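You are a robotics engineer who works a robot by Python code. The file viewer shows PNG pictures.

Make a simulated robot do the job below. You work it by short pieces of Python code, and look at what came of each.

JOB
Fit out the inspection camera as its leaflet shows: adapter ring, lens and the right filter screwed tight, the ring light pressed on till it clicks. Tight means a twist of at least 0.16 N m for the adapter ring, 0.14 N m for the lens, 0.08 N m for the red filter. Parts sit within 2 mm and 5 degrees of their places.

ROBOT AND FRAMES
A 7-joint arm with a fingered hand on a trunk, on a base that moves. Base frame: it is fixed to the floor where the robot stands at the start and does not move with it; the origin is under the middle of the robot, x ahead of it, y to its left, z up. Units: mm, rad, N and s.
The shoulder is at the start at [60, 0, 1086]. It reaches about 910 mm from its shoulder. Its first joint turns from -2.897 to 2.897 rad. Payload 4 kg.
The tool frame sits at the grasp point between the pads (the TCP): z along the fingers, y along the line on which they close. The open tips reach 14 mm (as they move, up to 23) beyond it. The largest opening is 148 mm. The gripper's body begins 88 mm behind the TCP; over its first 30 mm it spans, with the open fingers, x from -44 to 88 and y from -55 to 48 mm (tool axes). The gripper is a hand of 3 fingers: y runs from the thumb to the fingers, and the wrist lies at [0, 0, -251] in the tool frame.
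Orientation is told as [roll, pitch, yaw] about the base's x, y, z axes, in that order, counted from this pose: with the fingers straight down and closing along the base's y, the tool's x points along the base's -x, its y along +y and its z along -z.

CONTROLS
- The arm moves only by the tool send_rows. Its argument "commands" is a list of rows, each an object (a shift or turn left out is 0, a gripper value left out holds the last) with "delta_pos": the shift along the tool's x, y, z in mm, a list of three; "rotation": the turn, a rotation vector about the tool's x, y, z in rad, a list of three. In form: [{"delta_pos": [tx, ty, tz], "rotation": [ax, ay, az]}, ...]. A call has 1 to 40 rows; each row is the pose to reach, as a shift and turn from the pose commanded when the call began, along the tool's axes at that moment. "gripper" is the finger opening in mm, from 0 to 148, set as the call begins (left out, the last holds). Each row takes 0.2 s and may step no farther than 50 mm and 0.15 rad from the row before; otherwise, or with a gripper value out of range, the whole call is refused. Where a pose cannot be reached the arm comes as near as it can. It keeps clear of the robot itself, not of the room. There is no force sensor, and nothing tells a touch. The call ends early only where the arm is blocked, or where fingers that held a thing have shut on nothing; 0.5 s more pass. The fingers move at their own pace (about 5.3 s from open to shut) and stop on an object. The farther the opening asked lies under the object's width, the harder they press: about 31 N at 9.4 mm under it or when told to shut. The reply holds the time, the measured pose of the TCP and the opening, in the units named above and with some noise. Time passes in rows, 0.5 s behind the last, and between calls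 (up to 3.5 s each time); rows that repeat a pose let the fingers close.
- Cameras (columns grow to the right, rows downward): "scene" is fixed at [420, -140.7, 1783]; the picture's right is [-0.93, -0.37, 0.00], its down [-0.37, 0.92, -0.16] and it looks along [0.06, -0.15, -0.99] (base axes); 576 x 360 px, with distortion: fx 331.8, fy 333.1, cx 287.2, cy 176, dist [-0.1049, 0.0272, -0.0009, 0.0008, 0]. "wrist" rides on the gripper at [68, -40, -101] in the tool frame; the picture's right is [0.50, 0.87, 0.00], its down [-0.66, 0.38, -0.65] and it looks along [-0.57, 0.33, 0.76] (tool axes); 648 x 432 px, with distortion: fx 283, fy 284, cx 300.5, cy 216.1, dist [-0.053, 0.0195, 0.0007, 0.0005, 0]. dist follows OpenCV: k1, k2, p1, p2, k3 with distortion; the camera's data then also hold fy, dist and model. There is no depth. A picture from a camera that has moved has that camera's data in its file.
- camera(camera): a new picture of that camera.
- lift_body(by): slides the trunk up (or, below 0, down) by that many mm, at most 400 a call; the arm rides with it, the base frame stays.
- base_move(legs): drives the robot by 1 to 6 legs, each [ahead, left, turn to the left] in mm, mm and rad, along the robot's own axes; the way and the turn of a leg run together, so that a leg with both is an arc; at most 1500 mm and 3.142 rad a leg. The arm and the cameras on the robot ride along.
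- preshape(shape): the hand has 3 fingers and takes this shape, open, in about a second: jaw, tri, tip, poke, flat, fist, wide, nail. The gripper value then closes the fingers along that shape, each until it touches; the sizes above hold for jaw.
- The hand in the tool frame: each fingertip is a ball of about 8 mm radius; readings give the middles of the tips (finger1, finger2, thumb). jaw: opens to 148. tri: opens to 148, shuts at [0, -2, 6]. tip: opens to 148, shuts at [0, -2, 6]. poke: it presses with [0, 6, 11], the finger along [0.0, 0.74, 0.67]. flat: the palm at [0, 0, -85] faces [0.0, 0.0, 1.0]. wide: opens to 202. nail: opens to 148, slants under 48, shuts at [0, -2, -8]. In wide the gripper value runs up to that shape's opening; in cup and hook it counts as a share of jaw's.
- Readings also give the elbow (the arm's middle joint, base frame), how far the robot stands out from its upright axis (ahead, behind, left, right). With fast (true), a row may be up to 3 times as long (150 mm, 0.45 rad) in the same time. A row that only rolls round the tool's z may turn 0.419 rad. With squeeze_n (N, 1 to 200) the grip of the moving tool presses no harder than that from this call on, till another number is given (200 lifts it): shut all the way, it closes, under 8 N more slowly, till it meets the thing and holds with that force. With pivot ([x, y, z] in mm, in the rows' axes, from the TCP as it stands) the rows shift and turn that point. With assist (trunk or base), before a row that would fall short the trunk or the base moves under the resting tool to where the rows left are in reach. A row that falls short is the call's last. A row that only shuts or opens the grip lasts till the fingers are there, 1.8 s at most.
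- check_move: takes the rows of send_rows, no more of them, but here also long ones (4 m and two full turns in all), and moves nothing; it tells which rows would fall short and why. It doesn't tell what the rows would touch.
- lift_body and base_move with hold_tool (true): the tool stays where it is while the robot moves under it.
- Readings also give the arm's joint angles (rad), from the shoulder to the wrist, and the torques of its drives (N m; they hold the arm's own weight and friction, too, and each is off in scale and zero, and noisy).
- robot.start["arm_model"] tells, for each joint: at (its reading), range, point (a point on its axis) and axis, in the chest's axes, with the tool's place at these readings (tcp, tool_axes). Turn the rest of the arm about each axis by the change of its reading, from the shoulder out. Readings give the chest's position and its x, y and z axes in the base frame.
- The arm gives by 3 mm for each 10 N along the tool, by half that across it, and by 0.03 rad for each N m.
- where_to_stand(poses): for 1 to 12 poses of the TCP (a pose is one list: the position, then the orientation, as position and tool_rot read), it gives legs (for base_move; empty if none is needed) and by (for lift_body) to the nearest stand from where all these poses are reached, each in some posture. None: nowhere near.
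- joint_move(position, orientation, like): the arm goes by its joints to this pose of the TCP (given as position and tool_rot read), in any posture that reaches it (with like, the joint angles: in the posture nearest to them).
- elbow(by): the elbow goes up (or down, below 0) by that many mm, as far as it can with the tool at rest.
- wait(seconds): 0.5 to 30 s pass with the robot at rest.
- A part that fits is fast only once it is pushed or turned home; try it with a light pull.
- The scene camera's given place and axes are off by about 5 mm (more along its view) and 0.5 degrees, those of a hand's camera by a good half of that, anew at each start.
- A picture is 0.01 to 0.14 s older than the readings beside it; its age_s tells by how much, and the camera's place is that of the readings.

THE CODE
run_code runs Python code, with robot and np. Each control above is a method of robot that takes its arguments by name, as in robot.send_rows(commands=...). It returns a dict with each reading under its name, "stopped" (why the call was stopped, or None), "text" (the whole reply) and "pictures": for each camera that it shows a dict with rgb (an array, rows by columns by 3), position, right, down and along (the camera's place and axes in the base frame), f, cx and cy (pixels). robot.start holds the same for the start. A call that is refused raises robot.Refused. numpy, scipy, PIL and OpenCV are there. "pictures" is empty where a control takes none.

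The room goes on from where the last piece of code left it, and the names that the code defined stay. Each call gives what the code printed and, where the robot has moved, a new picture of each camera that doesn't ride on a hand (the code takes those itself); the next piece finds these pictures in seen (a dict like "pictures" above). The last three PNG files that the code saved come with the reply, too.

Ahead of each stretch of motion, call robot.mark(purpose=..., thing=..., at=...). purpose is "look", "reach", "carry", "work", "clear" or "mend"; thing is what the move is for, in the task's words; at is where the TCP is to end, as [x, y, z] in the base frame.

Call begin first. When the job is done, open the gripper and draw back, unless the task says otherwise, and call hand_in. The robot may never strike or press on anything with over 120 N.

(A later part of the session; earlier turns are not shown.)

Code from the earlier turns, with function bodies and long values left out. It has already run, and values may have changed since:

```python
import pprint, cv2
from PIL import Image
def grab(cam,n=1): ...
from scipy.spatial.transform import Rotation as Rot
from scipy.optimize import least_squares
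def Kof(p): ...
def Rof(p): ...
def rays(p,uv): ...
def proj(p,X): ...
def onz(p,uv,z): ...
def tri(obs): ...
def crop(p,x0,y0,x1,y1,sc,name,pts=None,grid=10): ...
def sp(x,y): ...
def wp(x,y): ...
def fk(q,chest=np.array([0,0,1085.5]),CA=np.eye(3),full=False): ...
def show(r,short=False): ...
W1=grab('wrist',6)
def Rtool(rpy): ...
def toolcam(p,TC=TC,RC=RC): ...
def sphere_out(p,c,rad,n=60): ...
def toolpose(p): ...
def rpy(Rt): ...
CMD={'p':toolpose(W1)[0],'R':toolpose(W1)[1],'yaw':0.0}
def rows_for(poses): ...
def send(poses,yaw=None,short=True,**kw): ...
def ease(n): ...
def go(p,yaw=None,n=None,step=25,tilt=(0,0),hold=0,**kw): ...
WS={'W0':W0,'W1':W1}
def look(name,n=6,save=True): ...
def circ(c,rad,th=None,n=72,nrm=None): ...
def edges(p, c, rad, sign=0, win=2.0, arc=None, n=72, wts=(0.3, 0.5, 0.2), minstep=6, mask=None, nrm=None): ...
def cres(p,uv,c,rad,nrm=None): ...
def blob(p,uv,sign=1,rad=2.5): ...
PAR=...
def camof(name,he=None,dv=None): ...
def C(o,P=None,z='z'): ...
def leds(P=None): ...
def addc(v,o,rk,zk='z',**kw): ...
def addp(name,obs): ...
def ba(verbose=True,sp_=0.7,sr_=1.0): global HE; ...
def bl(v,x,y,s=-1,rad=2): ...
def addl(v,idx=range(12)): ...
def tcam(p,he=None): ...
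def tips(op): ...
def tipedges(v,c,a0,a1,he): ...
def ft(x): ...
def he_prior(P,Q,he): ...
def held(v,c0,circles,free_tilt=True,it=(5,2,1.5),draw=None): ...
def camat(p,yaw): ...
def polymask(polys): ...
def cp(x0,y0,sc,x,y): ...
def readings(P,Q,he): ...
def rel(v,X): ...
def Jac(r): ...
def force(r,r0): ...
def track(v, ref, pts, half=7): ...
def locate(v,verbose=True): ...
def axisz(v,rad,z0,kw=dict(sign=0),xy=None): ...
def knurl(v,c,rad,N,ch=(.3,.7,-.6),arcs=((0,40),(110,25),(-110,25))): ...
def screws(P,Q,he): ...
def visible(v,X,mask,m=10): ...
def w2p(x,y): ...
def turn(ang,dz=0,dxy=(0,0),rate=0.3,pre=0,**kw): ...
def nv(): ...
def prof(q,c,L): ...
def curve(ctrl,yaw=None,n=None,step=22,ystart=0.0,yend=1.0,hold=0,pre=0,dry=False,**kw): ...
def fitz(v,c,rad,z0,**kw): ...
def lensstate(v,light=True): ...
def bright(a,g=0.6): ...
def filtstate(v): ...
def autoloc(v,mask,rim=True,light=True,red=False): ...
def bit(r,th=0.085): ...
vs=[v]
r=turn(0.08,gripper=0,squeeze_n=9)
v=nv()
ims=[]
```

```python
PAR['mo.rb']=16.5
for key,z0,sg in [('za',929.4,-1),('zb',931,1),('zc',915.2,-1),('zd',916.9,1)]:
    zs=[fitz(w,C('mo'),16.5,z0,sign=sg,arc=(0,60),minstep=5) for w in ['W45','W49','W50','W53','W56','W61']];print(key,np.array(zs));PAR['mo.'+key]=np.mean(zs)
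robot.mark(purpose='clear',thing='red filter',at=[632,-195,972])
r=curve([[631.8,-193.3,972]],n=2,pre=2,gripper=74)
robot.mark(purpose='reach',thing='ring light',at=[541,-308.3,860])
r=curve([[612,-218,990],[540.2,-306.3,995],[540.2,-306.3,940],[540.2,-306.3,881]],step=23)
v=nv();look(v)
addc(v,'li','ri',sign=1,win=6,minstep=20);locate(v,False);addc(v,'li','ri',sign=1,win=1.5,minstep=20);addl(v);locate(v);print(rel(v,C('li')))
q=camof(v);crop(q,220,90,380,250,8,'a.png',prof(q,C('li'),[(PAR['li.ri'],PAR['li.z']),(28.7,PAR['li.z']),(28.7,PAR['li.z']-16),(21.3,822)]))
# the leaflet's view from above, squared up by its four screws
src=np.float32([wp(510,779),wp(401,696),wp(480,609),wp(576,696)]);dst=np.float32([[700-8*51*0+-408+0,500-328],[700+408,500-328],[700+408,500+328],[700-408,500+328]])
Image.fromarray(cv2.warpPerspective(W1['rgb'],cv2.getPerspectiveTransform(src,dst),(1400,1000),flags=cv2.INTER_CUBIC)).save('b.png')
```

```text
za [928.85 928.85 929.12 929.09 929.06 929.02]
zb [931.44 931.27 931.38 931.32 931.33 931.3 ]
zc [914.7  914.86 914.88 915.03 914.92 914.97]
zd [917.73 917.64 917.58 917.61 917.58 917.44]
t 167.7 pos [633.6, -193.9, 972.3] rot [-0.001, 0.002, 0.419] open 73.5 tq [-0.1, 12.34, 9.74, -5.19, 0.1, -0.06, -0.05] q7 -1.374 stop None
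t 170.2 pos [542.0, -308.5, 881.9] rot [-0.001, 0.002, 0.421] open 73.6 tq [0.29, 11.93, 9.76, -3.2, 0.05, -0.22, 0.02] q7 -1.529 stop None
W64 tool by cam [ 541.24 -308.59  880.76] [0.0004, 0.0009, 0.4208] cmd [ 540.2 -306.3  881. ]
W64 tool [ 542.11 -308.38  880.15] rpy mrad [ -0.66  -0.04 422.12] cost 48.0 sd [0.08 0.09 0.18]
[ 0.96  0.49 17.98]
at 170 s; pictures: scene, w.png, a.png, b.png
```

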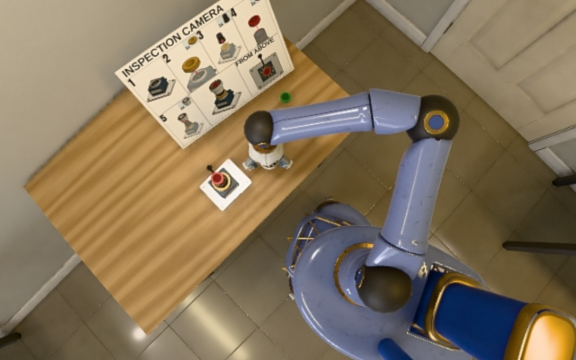

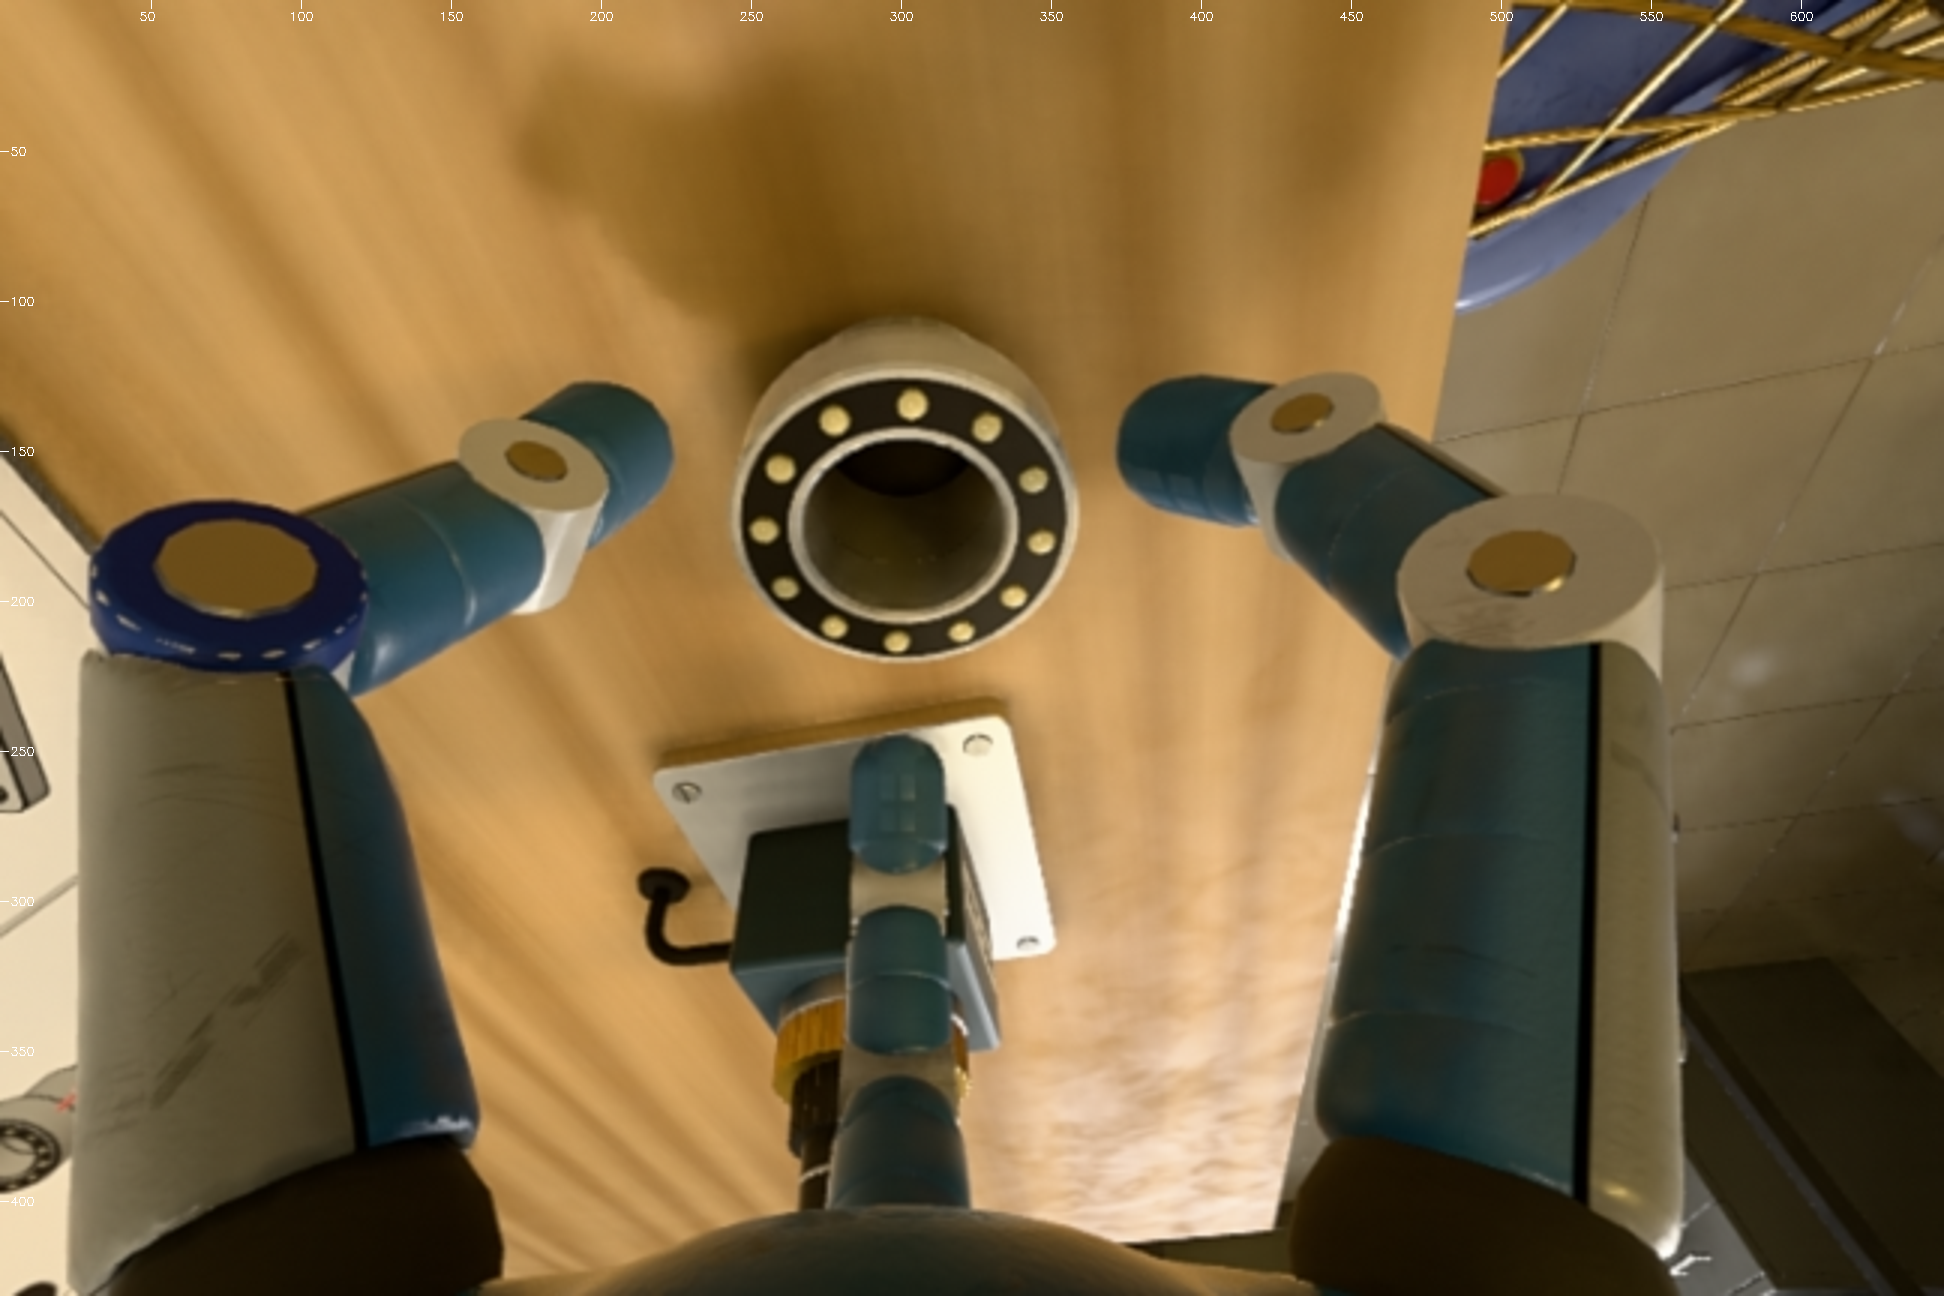

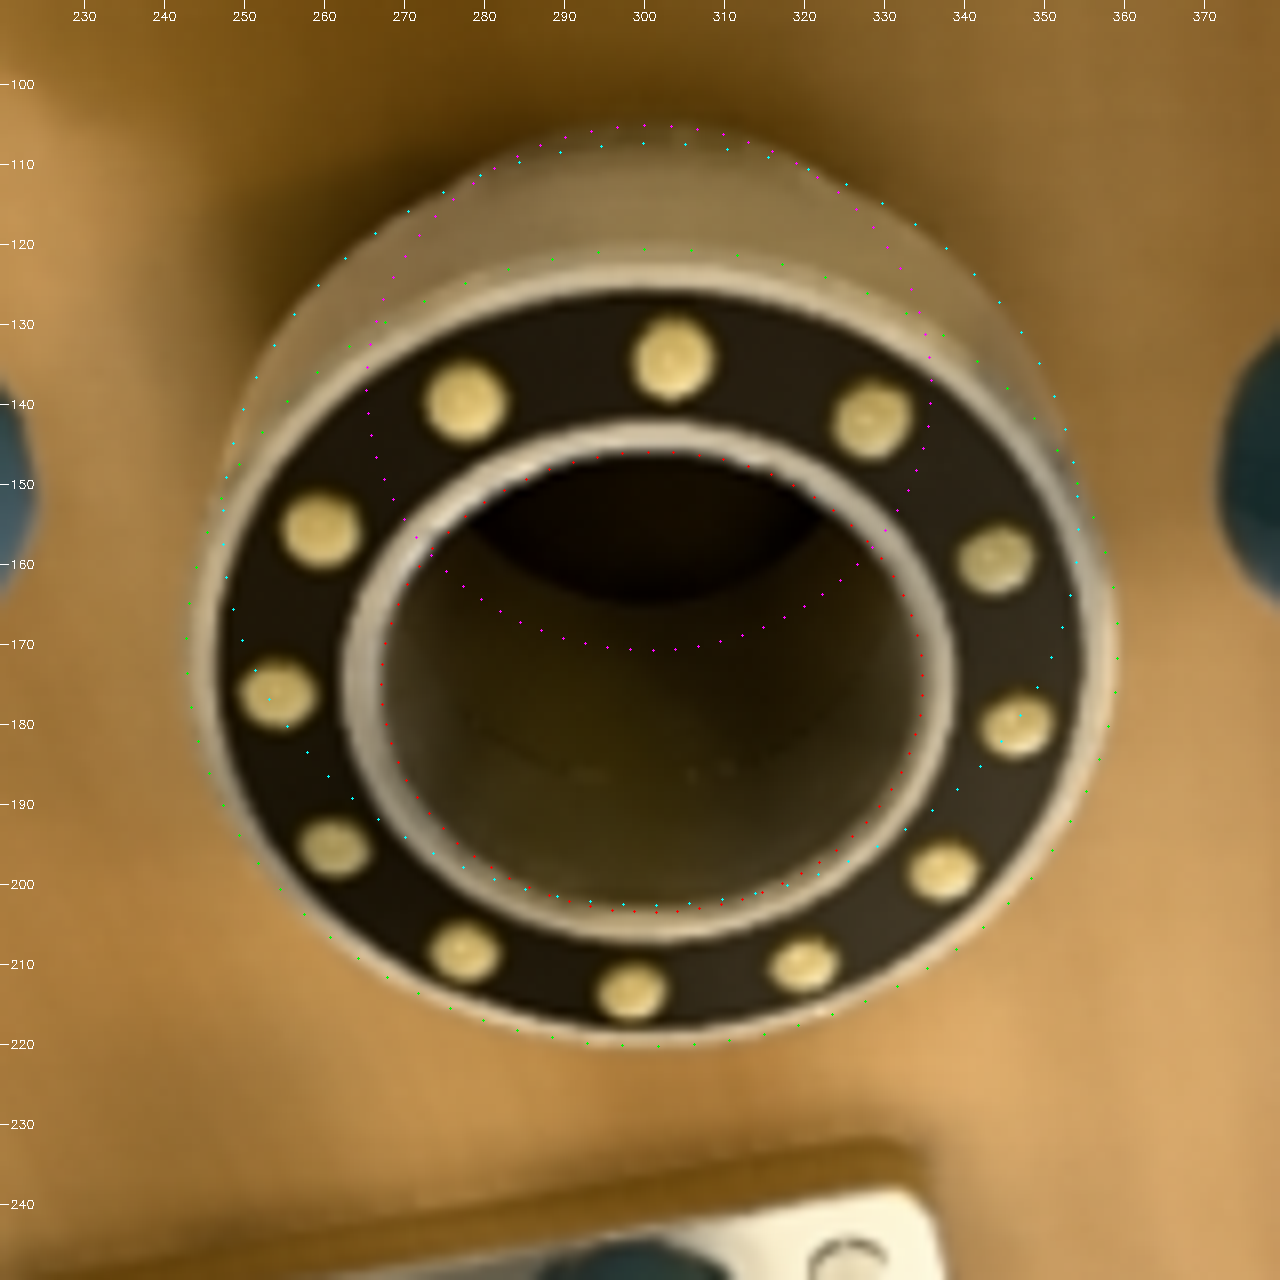

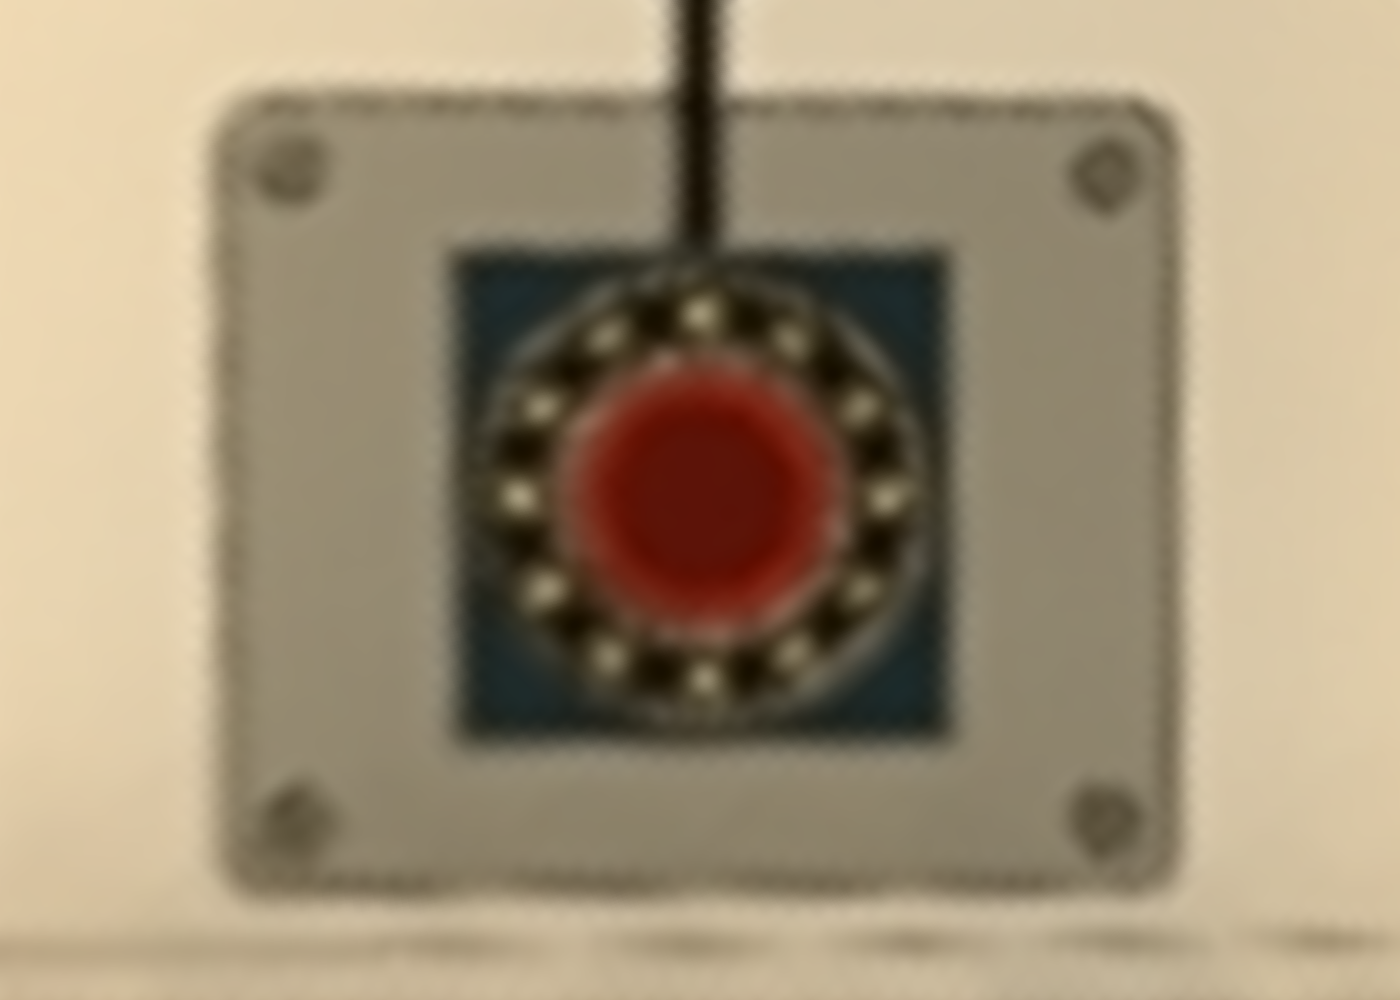

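```python
def fitrz(v,c,rad,z0,**kw):
    q=camof(v);x=np.array([rad,z0])
    for w in (2,1.2):
        uv=edges(q,[c[0],c[1],x[1]],x[0],win=w,**kw);x=least_squares(lambda x:cres(q,uv,[c[0],c[1],x[1]],x[0]),x,loss='soft_l1',f_scale=.3).x
    return x
LIC=[]
for rad,sg in [(18.8,-1),(26.9,1)]:
    x=fitrz('W64',C('li'),rad,PAR['li.z'],sign=sg,minstep=20);print(x,fitrz('W28',C('li'),rad,PAR['li.z'],sign=sg,minstep=20));LIC.append((x[0],PAR['li.z']-x[1],dict(sign=sg,minstep=20,n=96)))
held('W64',[1,.5,18],LIC,it=(2,1.5))
r=go(CMD['p']+[-1.1,0,-19.5],n=3,gripper=68)
v=nv();look(v,save=False);xg=held(v,[0,0,-1.5],LIC,it=(3,2,1.5))
tp,Rt=camof(v)['tool'];d=Rt@(xg[:3]-[-0.3,0.2,-1.5]);print(d)
r=go(CMD['p']+np.clip(d,-1.5,1.5),n=1,hold=3,gripper=0,squeeze_n=24)
v=nv();look(v);xg=held(v,[0,0,-1.5],LIC,it=(3,2,1.5),draw='a.png')
```

```text
[ 18.9  862.69] [ 18.95 863.09]
[ 26.73 862.71] [ 26.77 863.09]
W64 in tool [ 0.82  0.34 18.05] tilt deg [ 0.06 -0.17] rms 0.1 [96, 96]
t 171.2 pos [541.9, -309.4, 861.5] rot [0.001, 0.002, 0.421] open 67.7 tq [0.45, 11.88, 10.22, -3.09, 0.01, -0.16, 0.03] q7 -1.508 stop None
W65 tool by cam [ 540.32 -309.22  861.29] [0.0004, 0.0004, 0.4219] cmd [ 539.1 -306.3  861.5]
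W65 in tool [ 1.14 -0.65 -2.18] tilt deg [ 0.19 -0.16] rms 0.11 [96, 96]
[-0.97 -1.37  0.68]
t 172.5 pos [541.2, -310.5, 861.1] rot [-0.001, 0.002, 0.421] open 52.3 tq [0.52, 11.94, 10.44, -2.97, 0.1, -0.13, -0.02] q7 -1.515 stop None
W66 tool by cam [ 540.49 -310.65  861.84] [-0.0007, 0.0005, 0.4215] cmd [ 538.13 -307.67  862.18]
W66 in tool [-0.04  0.64 -1.68] tilt deg [0.33 0.  ] rms 0.11 [96, 96]
at 172 s; pictures: scene, w.png, a.png
```

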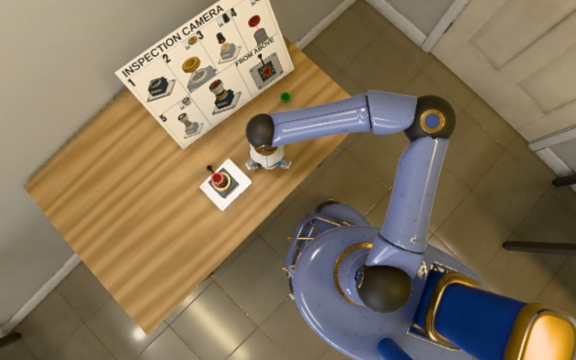

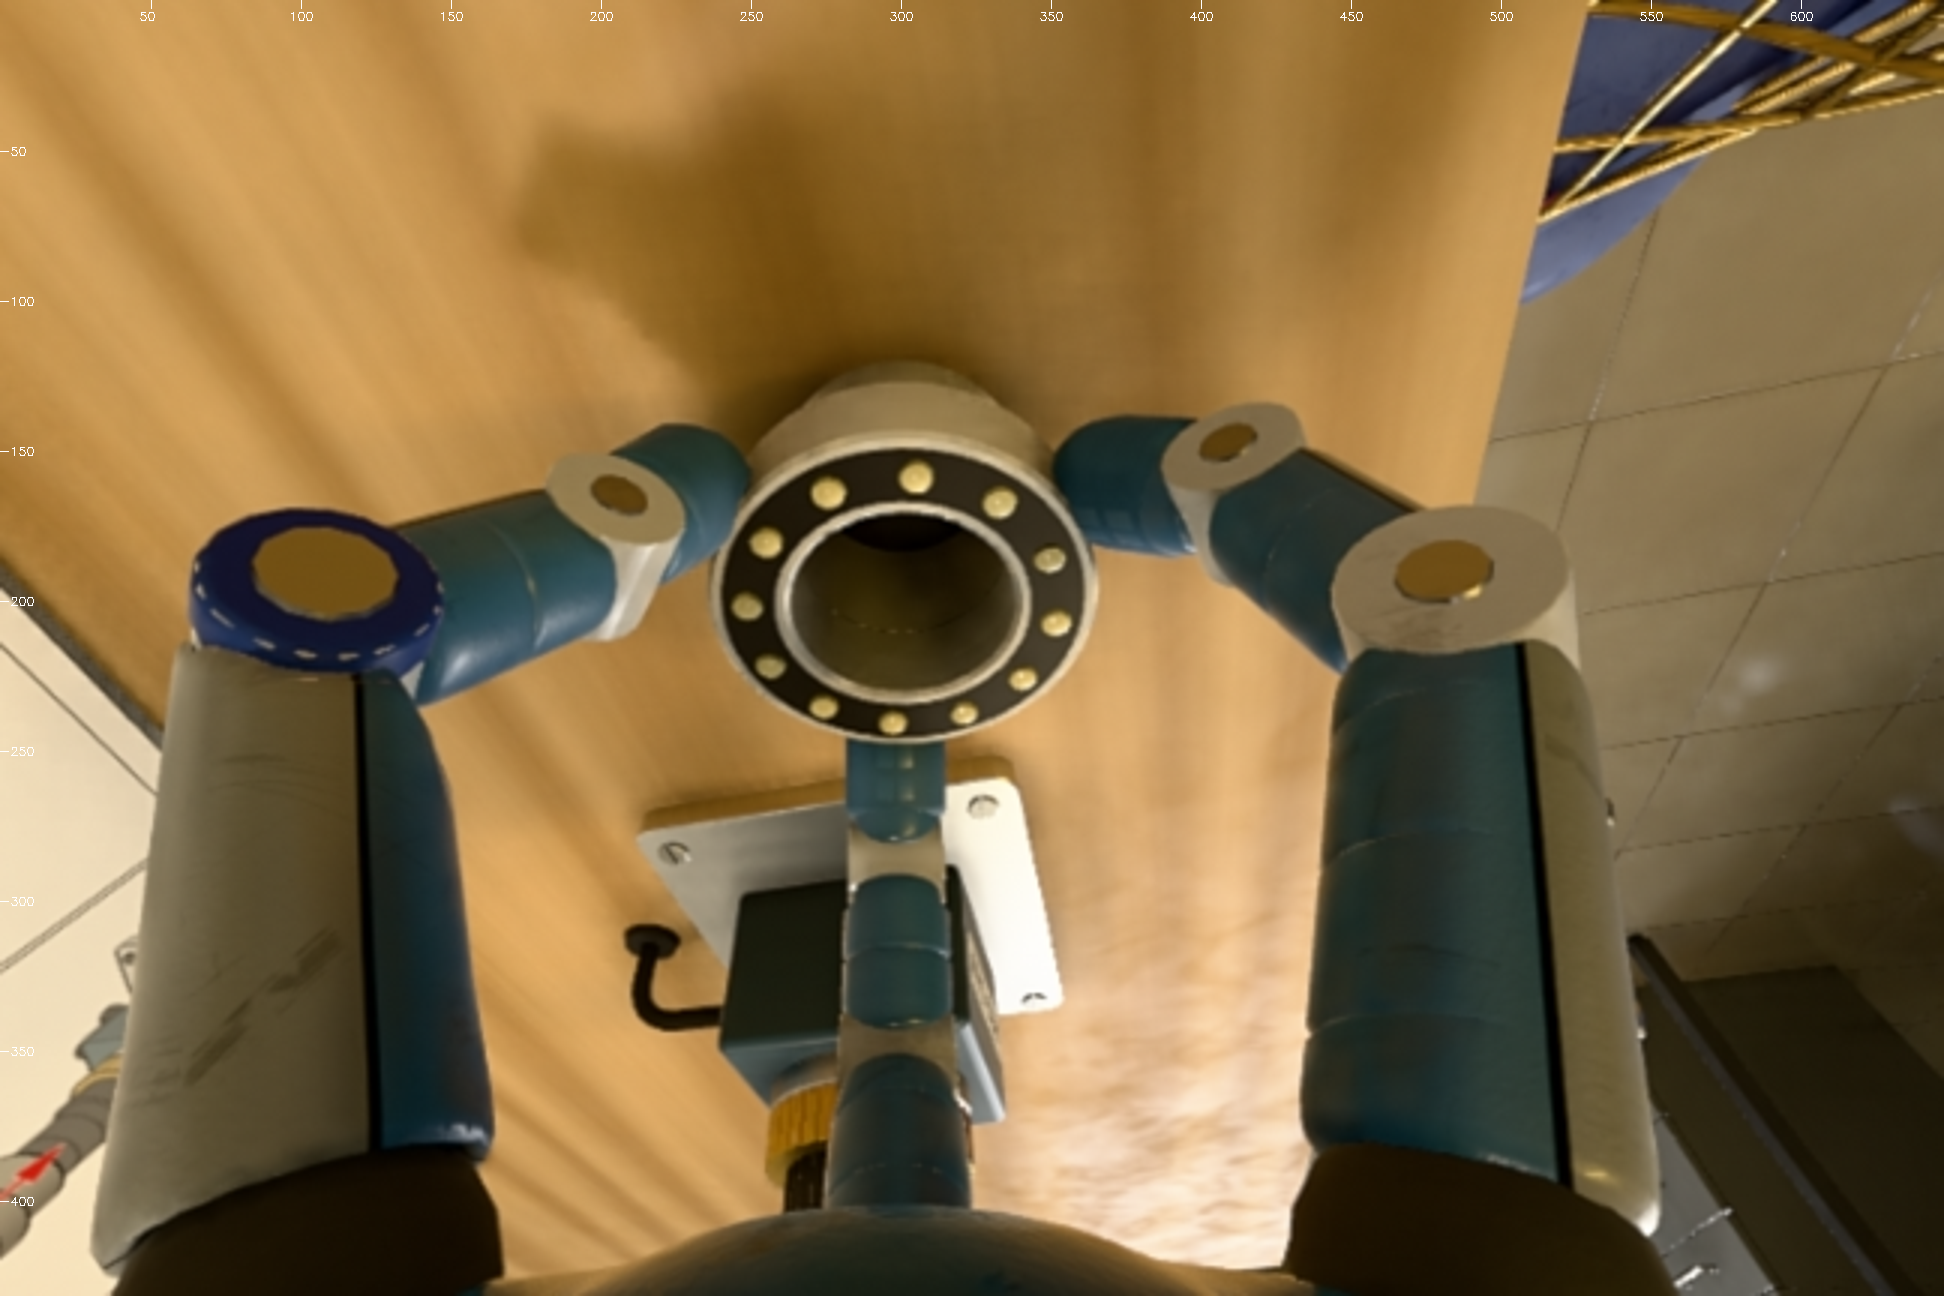

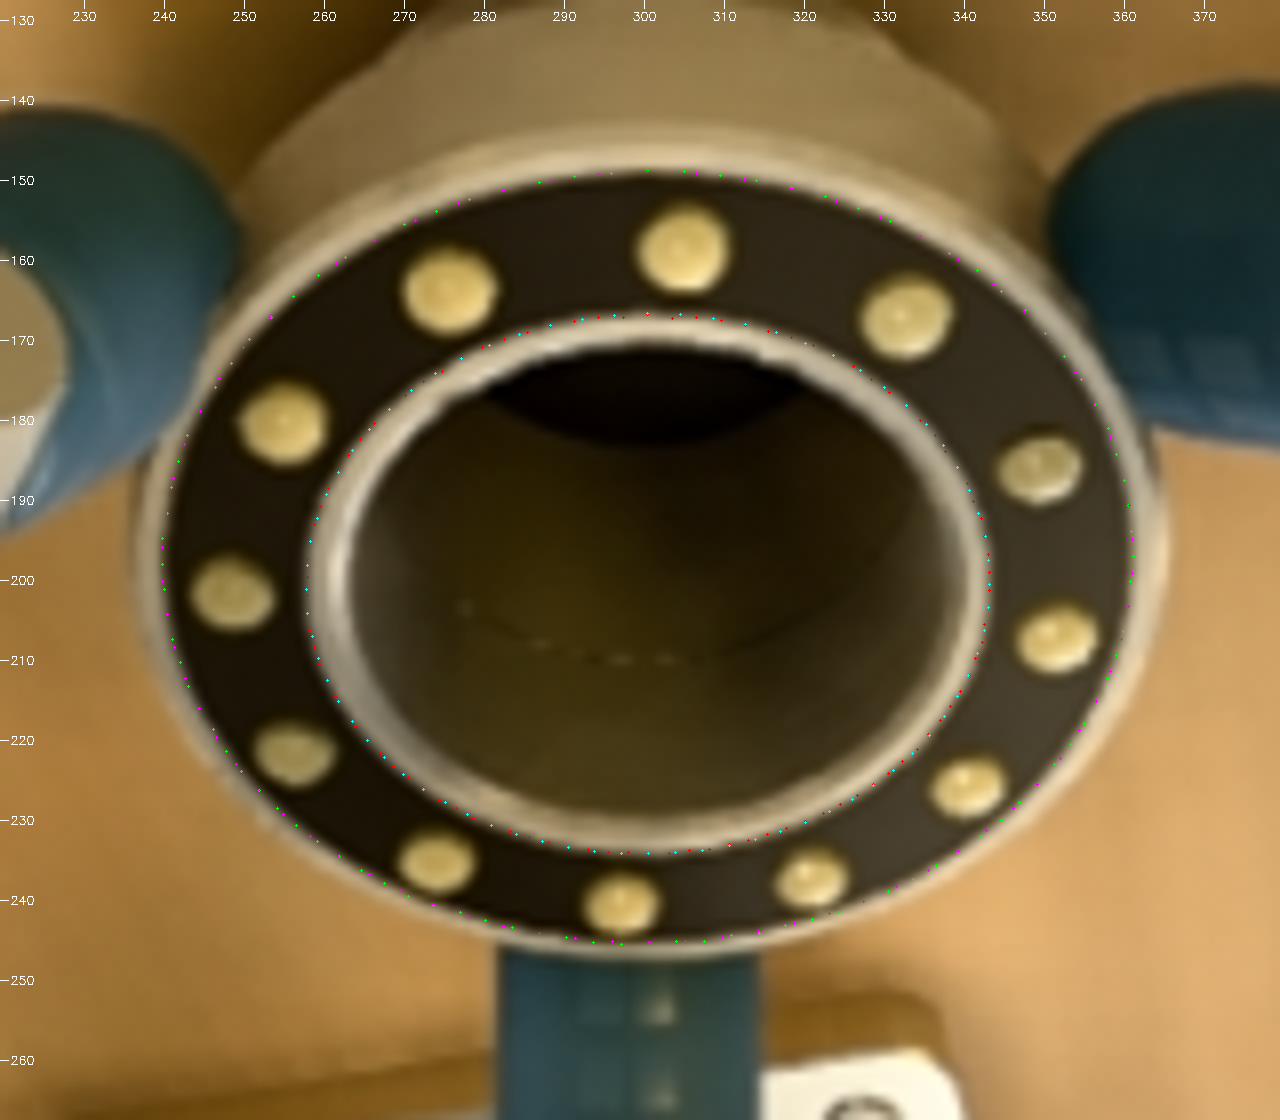

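```python
MLI=polymask([[(0,1296),(0,510),(540,445),(660,415),(750,425),(810,385),(850,355),(950,355),(1000,385),(1060,420),(1290,395),(1560,500),(1700,1296)]])
def lightstate(v,lines=True,rim=True):
    xg=held(v,[0,0.4,-2.5],LIC,it=(4,2,1.5));autoloc(v,MLI,light=False,rim=rim)
    if lines:
        for key,sg in [('za',-1),('zb',1),('zc',-1),('zd',1)]: addc(v,'mo','rb',key,sign=sg,arc=(0,60),minstep=5,win=1.3,mask=MLI)
        locate(v)
    tp,Rt=camof(v)['tool'];ax=Rt@Rot.from_rotvec([xg[3],xg[4],0]).apply([0,0,1]);top=tp+Rt@xg[:3]
    print('  light top',top,'bottom',top+40.2*ax,'tilt deg',np.degrees(ax[:2]),'axis',C('mo')[:2]);return top,ax
robot.mark(purpose='carry',thing='ring light',at=[633,-195.5,947])
r=curve([[538.2,-307.7,970],[545,-298,1045],[622,-205,1050],[631.2,-193.7,1028],[631.2,-193.7,994]],0.175,ystart=0.1,yend=0.9,short=False)
v=nv();look(v);top,ax=lightstate(v)
q=camof(v);crop(q,230,55,370,195,9,'a.png',prof(q,C('mo'),[(16,949.4),(25,892.8)])+prof(q,top+40.2*ax,[(21.3,top[2]-40.2),(16.7,top[2]-40.2)]));
```

```text
time: 175.8
position: [633.6, -196.9, 992.7]
tool_rot: [-0.001, 0.003, 0.181]
opening: 52.4
shape: jaw
fingertips: [[30.2, 17.3, 5.6], [-28.5, 17.6, 5.7], [0.7, -32.5, 5.1]]
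joint angles: [-2.019, -0.965, -1.635, 1.759, -0.981, 1.412, -1.18]
joint torques: [-0.04, 11.84, 9.54, -5.57, 0.04, -0.22, 0.02]
elbow: [346.6, -344.4, 1277.5]
joints allow a turn about the tool's z of: [4.712, -1.92]
trunk travel left (down, up): [-521.0, 69.0]
robot x, y, heading: [129.4, -111.5, 0.003]
stands out: [562.0, 343.0, 345.0, 327.0]
chest position: [131.8, -109.6, 1085.9]
chest axes: [[1.0, 0.0018, 0.0], [-0.0018, 1.0, 0.0], [0.0, 0.0, 1.0]] 
stopped: None
W67 tool by cam [ 631.9  -195.6   993.04] [-0.0019, 0.0013, 0.1798] cmd [ 631.2 -193.7  994. ]
W67 in tool [ 0.16  0.93 -1.85] tilt deg [ 0.53 -0.1 ] rms 0.11 [96, 96]
W67 tool [ 633.02 -195.84  993.4 ] rpy mrad [ -0.67  -0.37 179.58] cost 9.9 sd [0.22 0.21 0.51]
W67 tool [ 633.14 -195.94  993.07] rpy mrad [  0.15  -0.28 179.7 ] cost 57.6 sd [0.17 0.16 0.43]
  light top [ 632.81 -195.05  994.92] bottom [ 632.96 -195.4   954.72] tilt deg [ 0.21 -0.5 ] axis [ 632.93 -195.47]
at 176 s; pictures: scene, w.png, a.png
```

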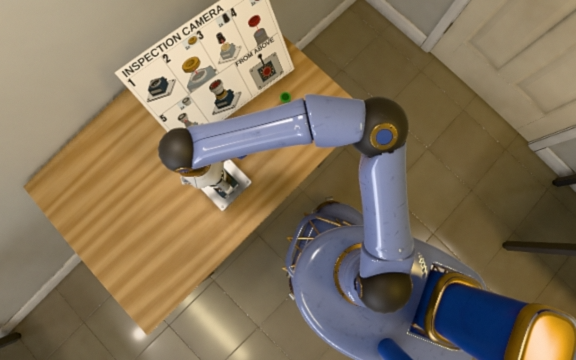

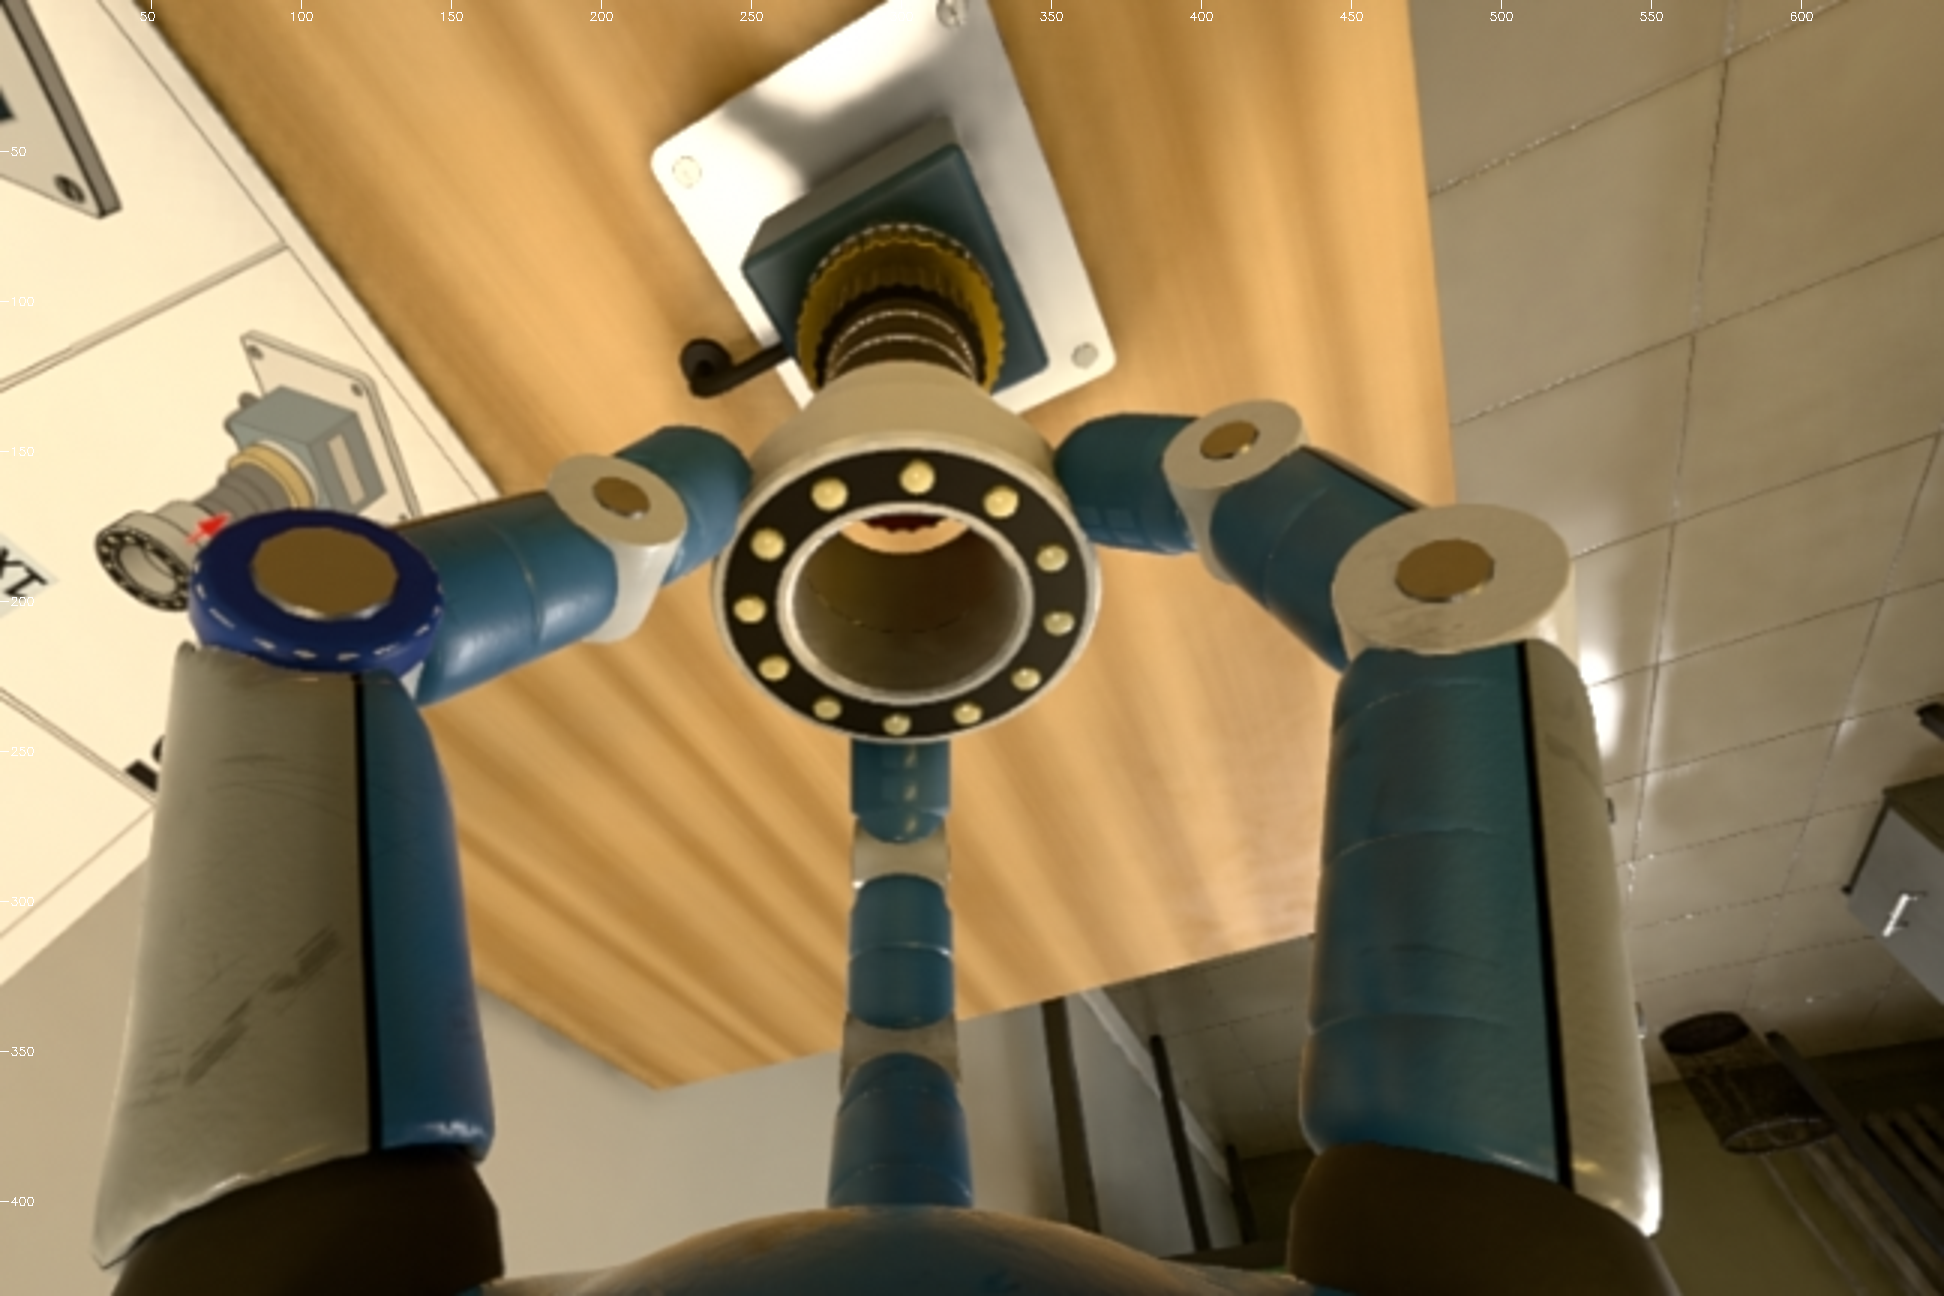

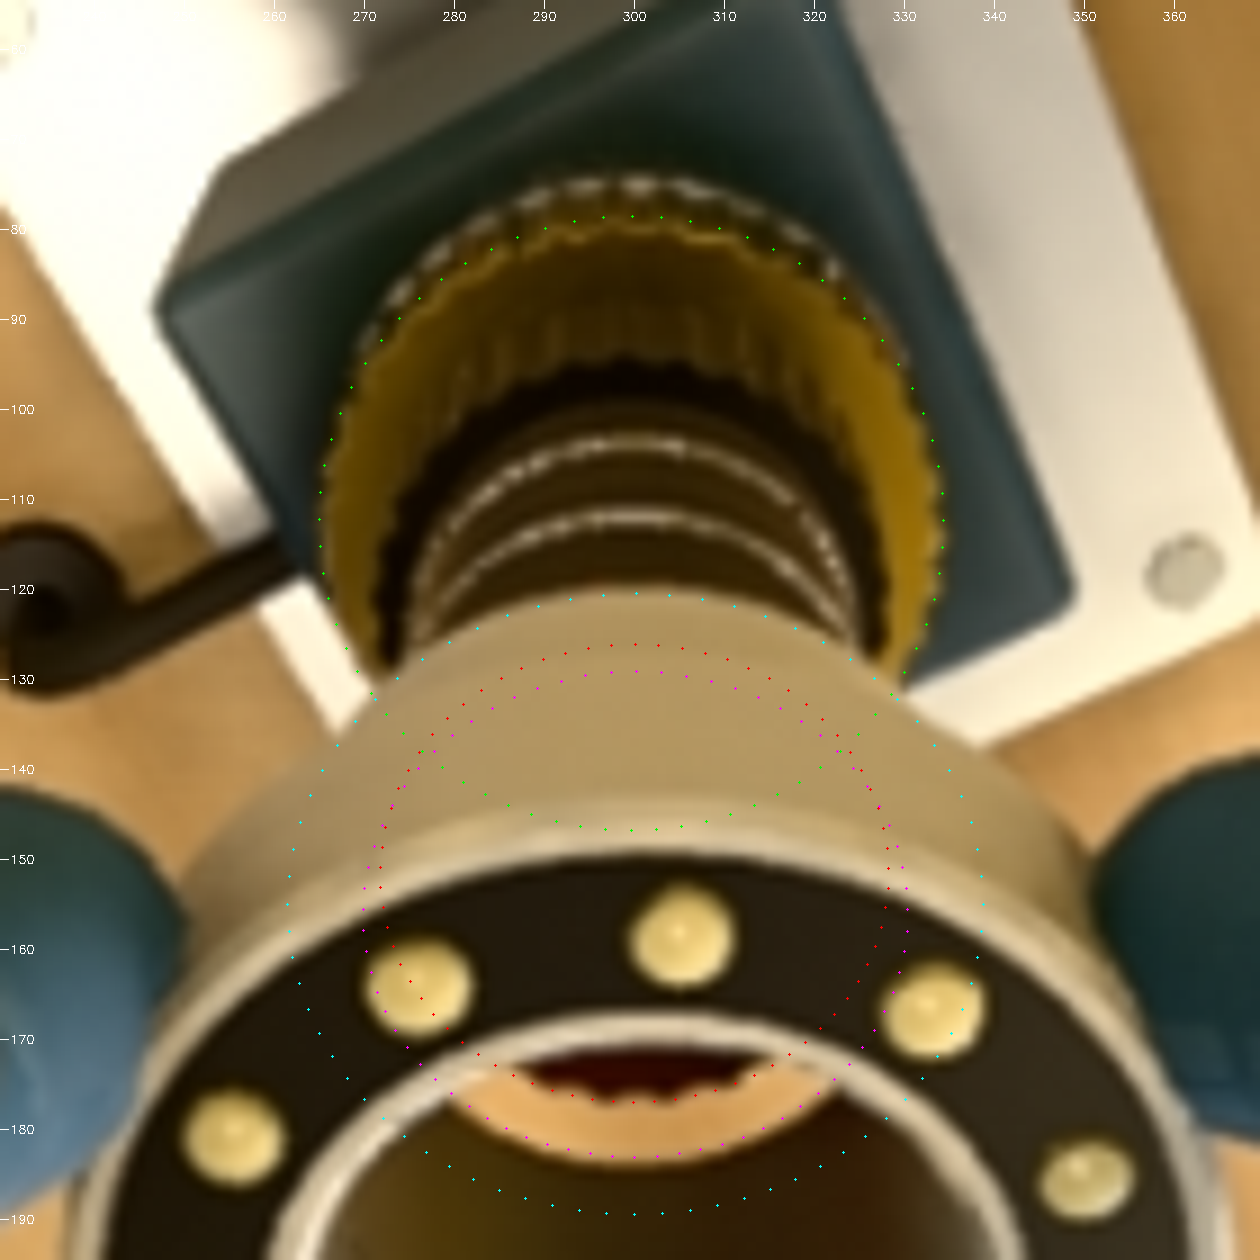

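```python
robot.mark(purpose='work',thing='ring light',at=[633,-195.5,946])
rb=r
r=go(CMD['p']+[0,0,-17],n=7);F=force(r,rb)
v=nv();look(v);top,ax=lightstate(v,lines=False)
if top[2]<979.2 and F[2]>-7 and not r['stopped']:
    r=go(CMD['p']+[0,-0.2,-25],n=5);F=force(r,rb)
    v=nv();look(v);top,ax=lightstate(v,lines=False)
q=camof(v);Image.fromarray(bright(crop(q,230,75,370,255,8,None,prof(q,C('mo'),[(16,949.4),(25,892.8),(20,907.5)])),.75)).save('a.png');
```

```text
t 177.4 pos [632.7, -196.0, 978.8] rot [-0.001, 0.003, 0.181] open 52.4 tq [0.54, 11.96, 9.49, -5.13, 0.03, -0.21, 0.03] q7 -1.161 stop None
  dtau [ 0.58  0.12 -0.05  0.44 -0.01  0.01  0.01]  push on world F [-0.96 -0.4  -0.18] M [ 0.06 -0.2  -0.01]
W68 tool by cam [ 633.74 -196.62  977.45] [-0.0026, 0.0006, 0.1788] cmd [ 631.2 -193.7  977. ]
W68 in tool [ 0.05  0.96 -1.83] tilt deg [ 0.5  -0.07] rms 0.1 [96, 96]
W68 tool [ 633.24 -195.99  977.89] rpy mrad [ -0.37  -0.47 178.71] cost 6.4 sd [0.18 0.22 0.49]
  light top [ 633.02 -195.06  979.72] bottom [ 633.15 -195.41  939.52] tilt deg [ 0.19 -0.5 ] axis [ 632.93 -195.47]
at 177 s; pictures: scene, w.png, a.png
```

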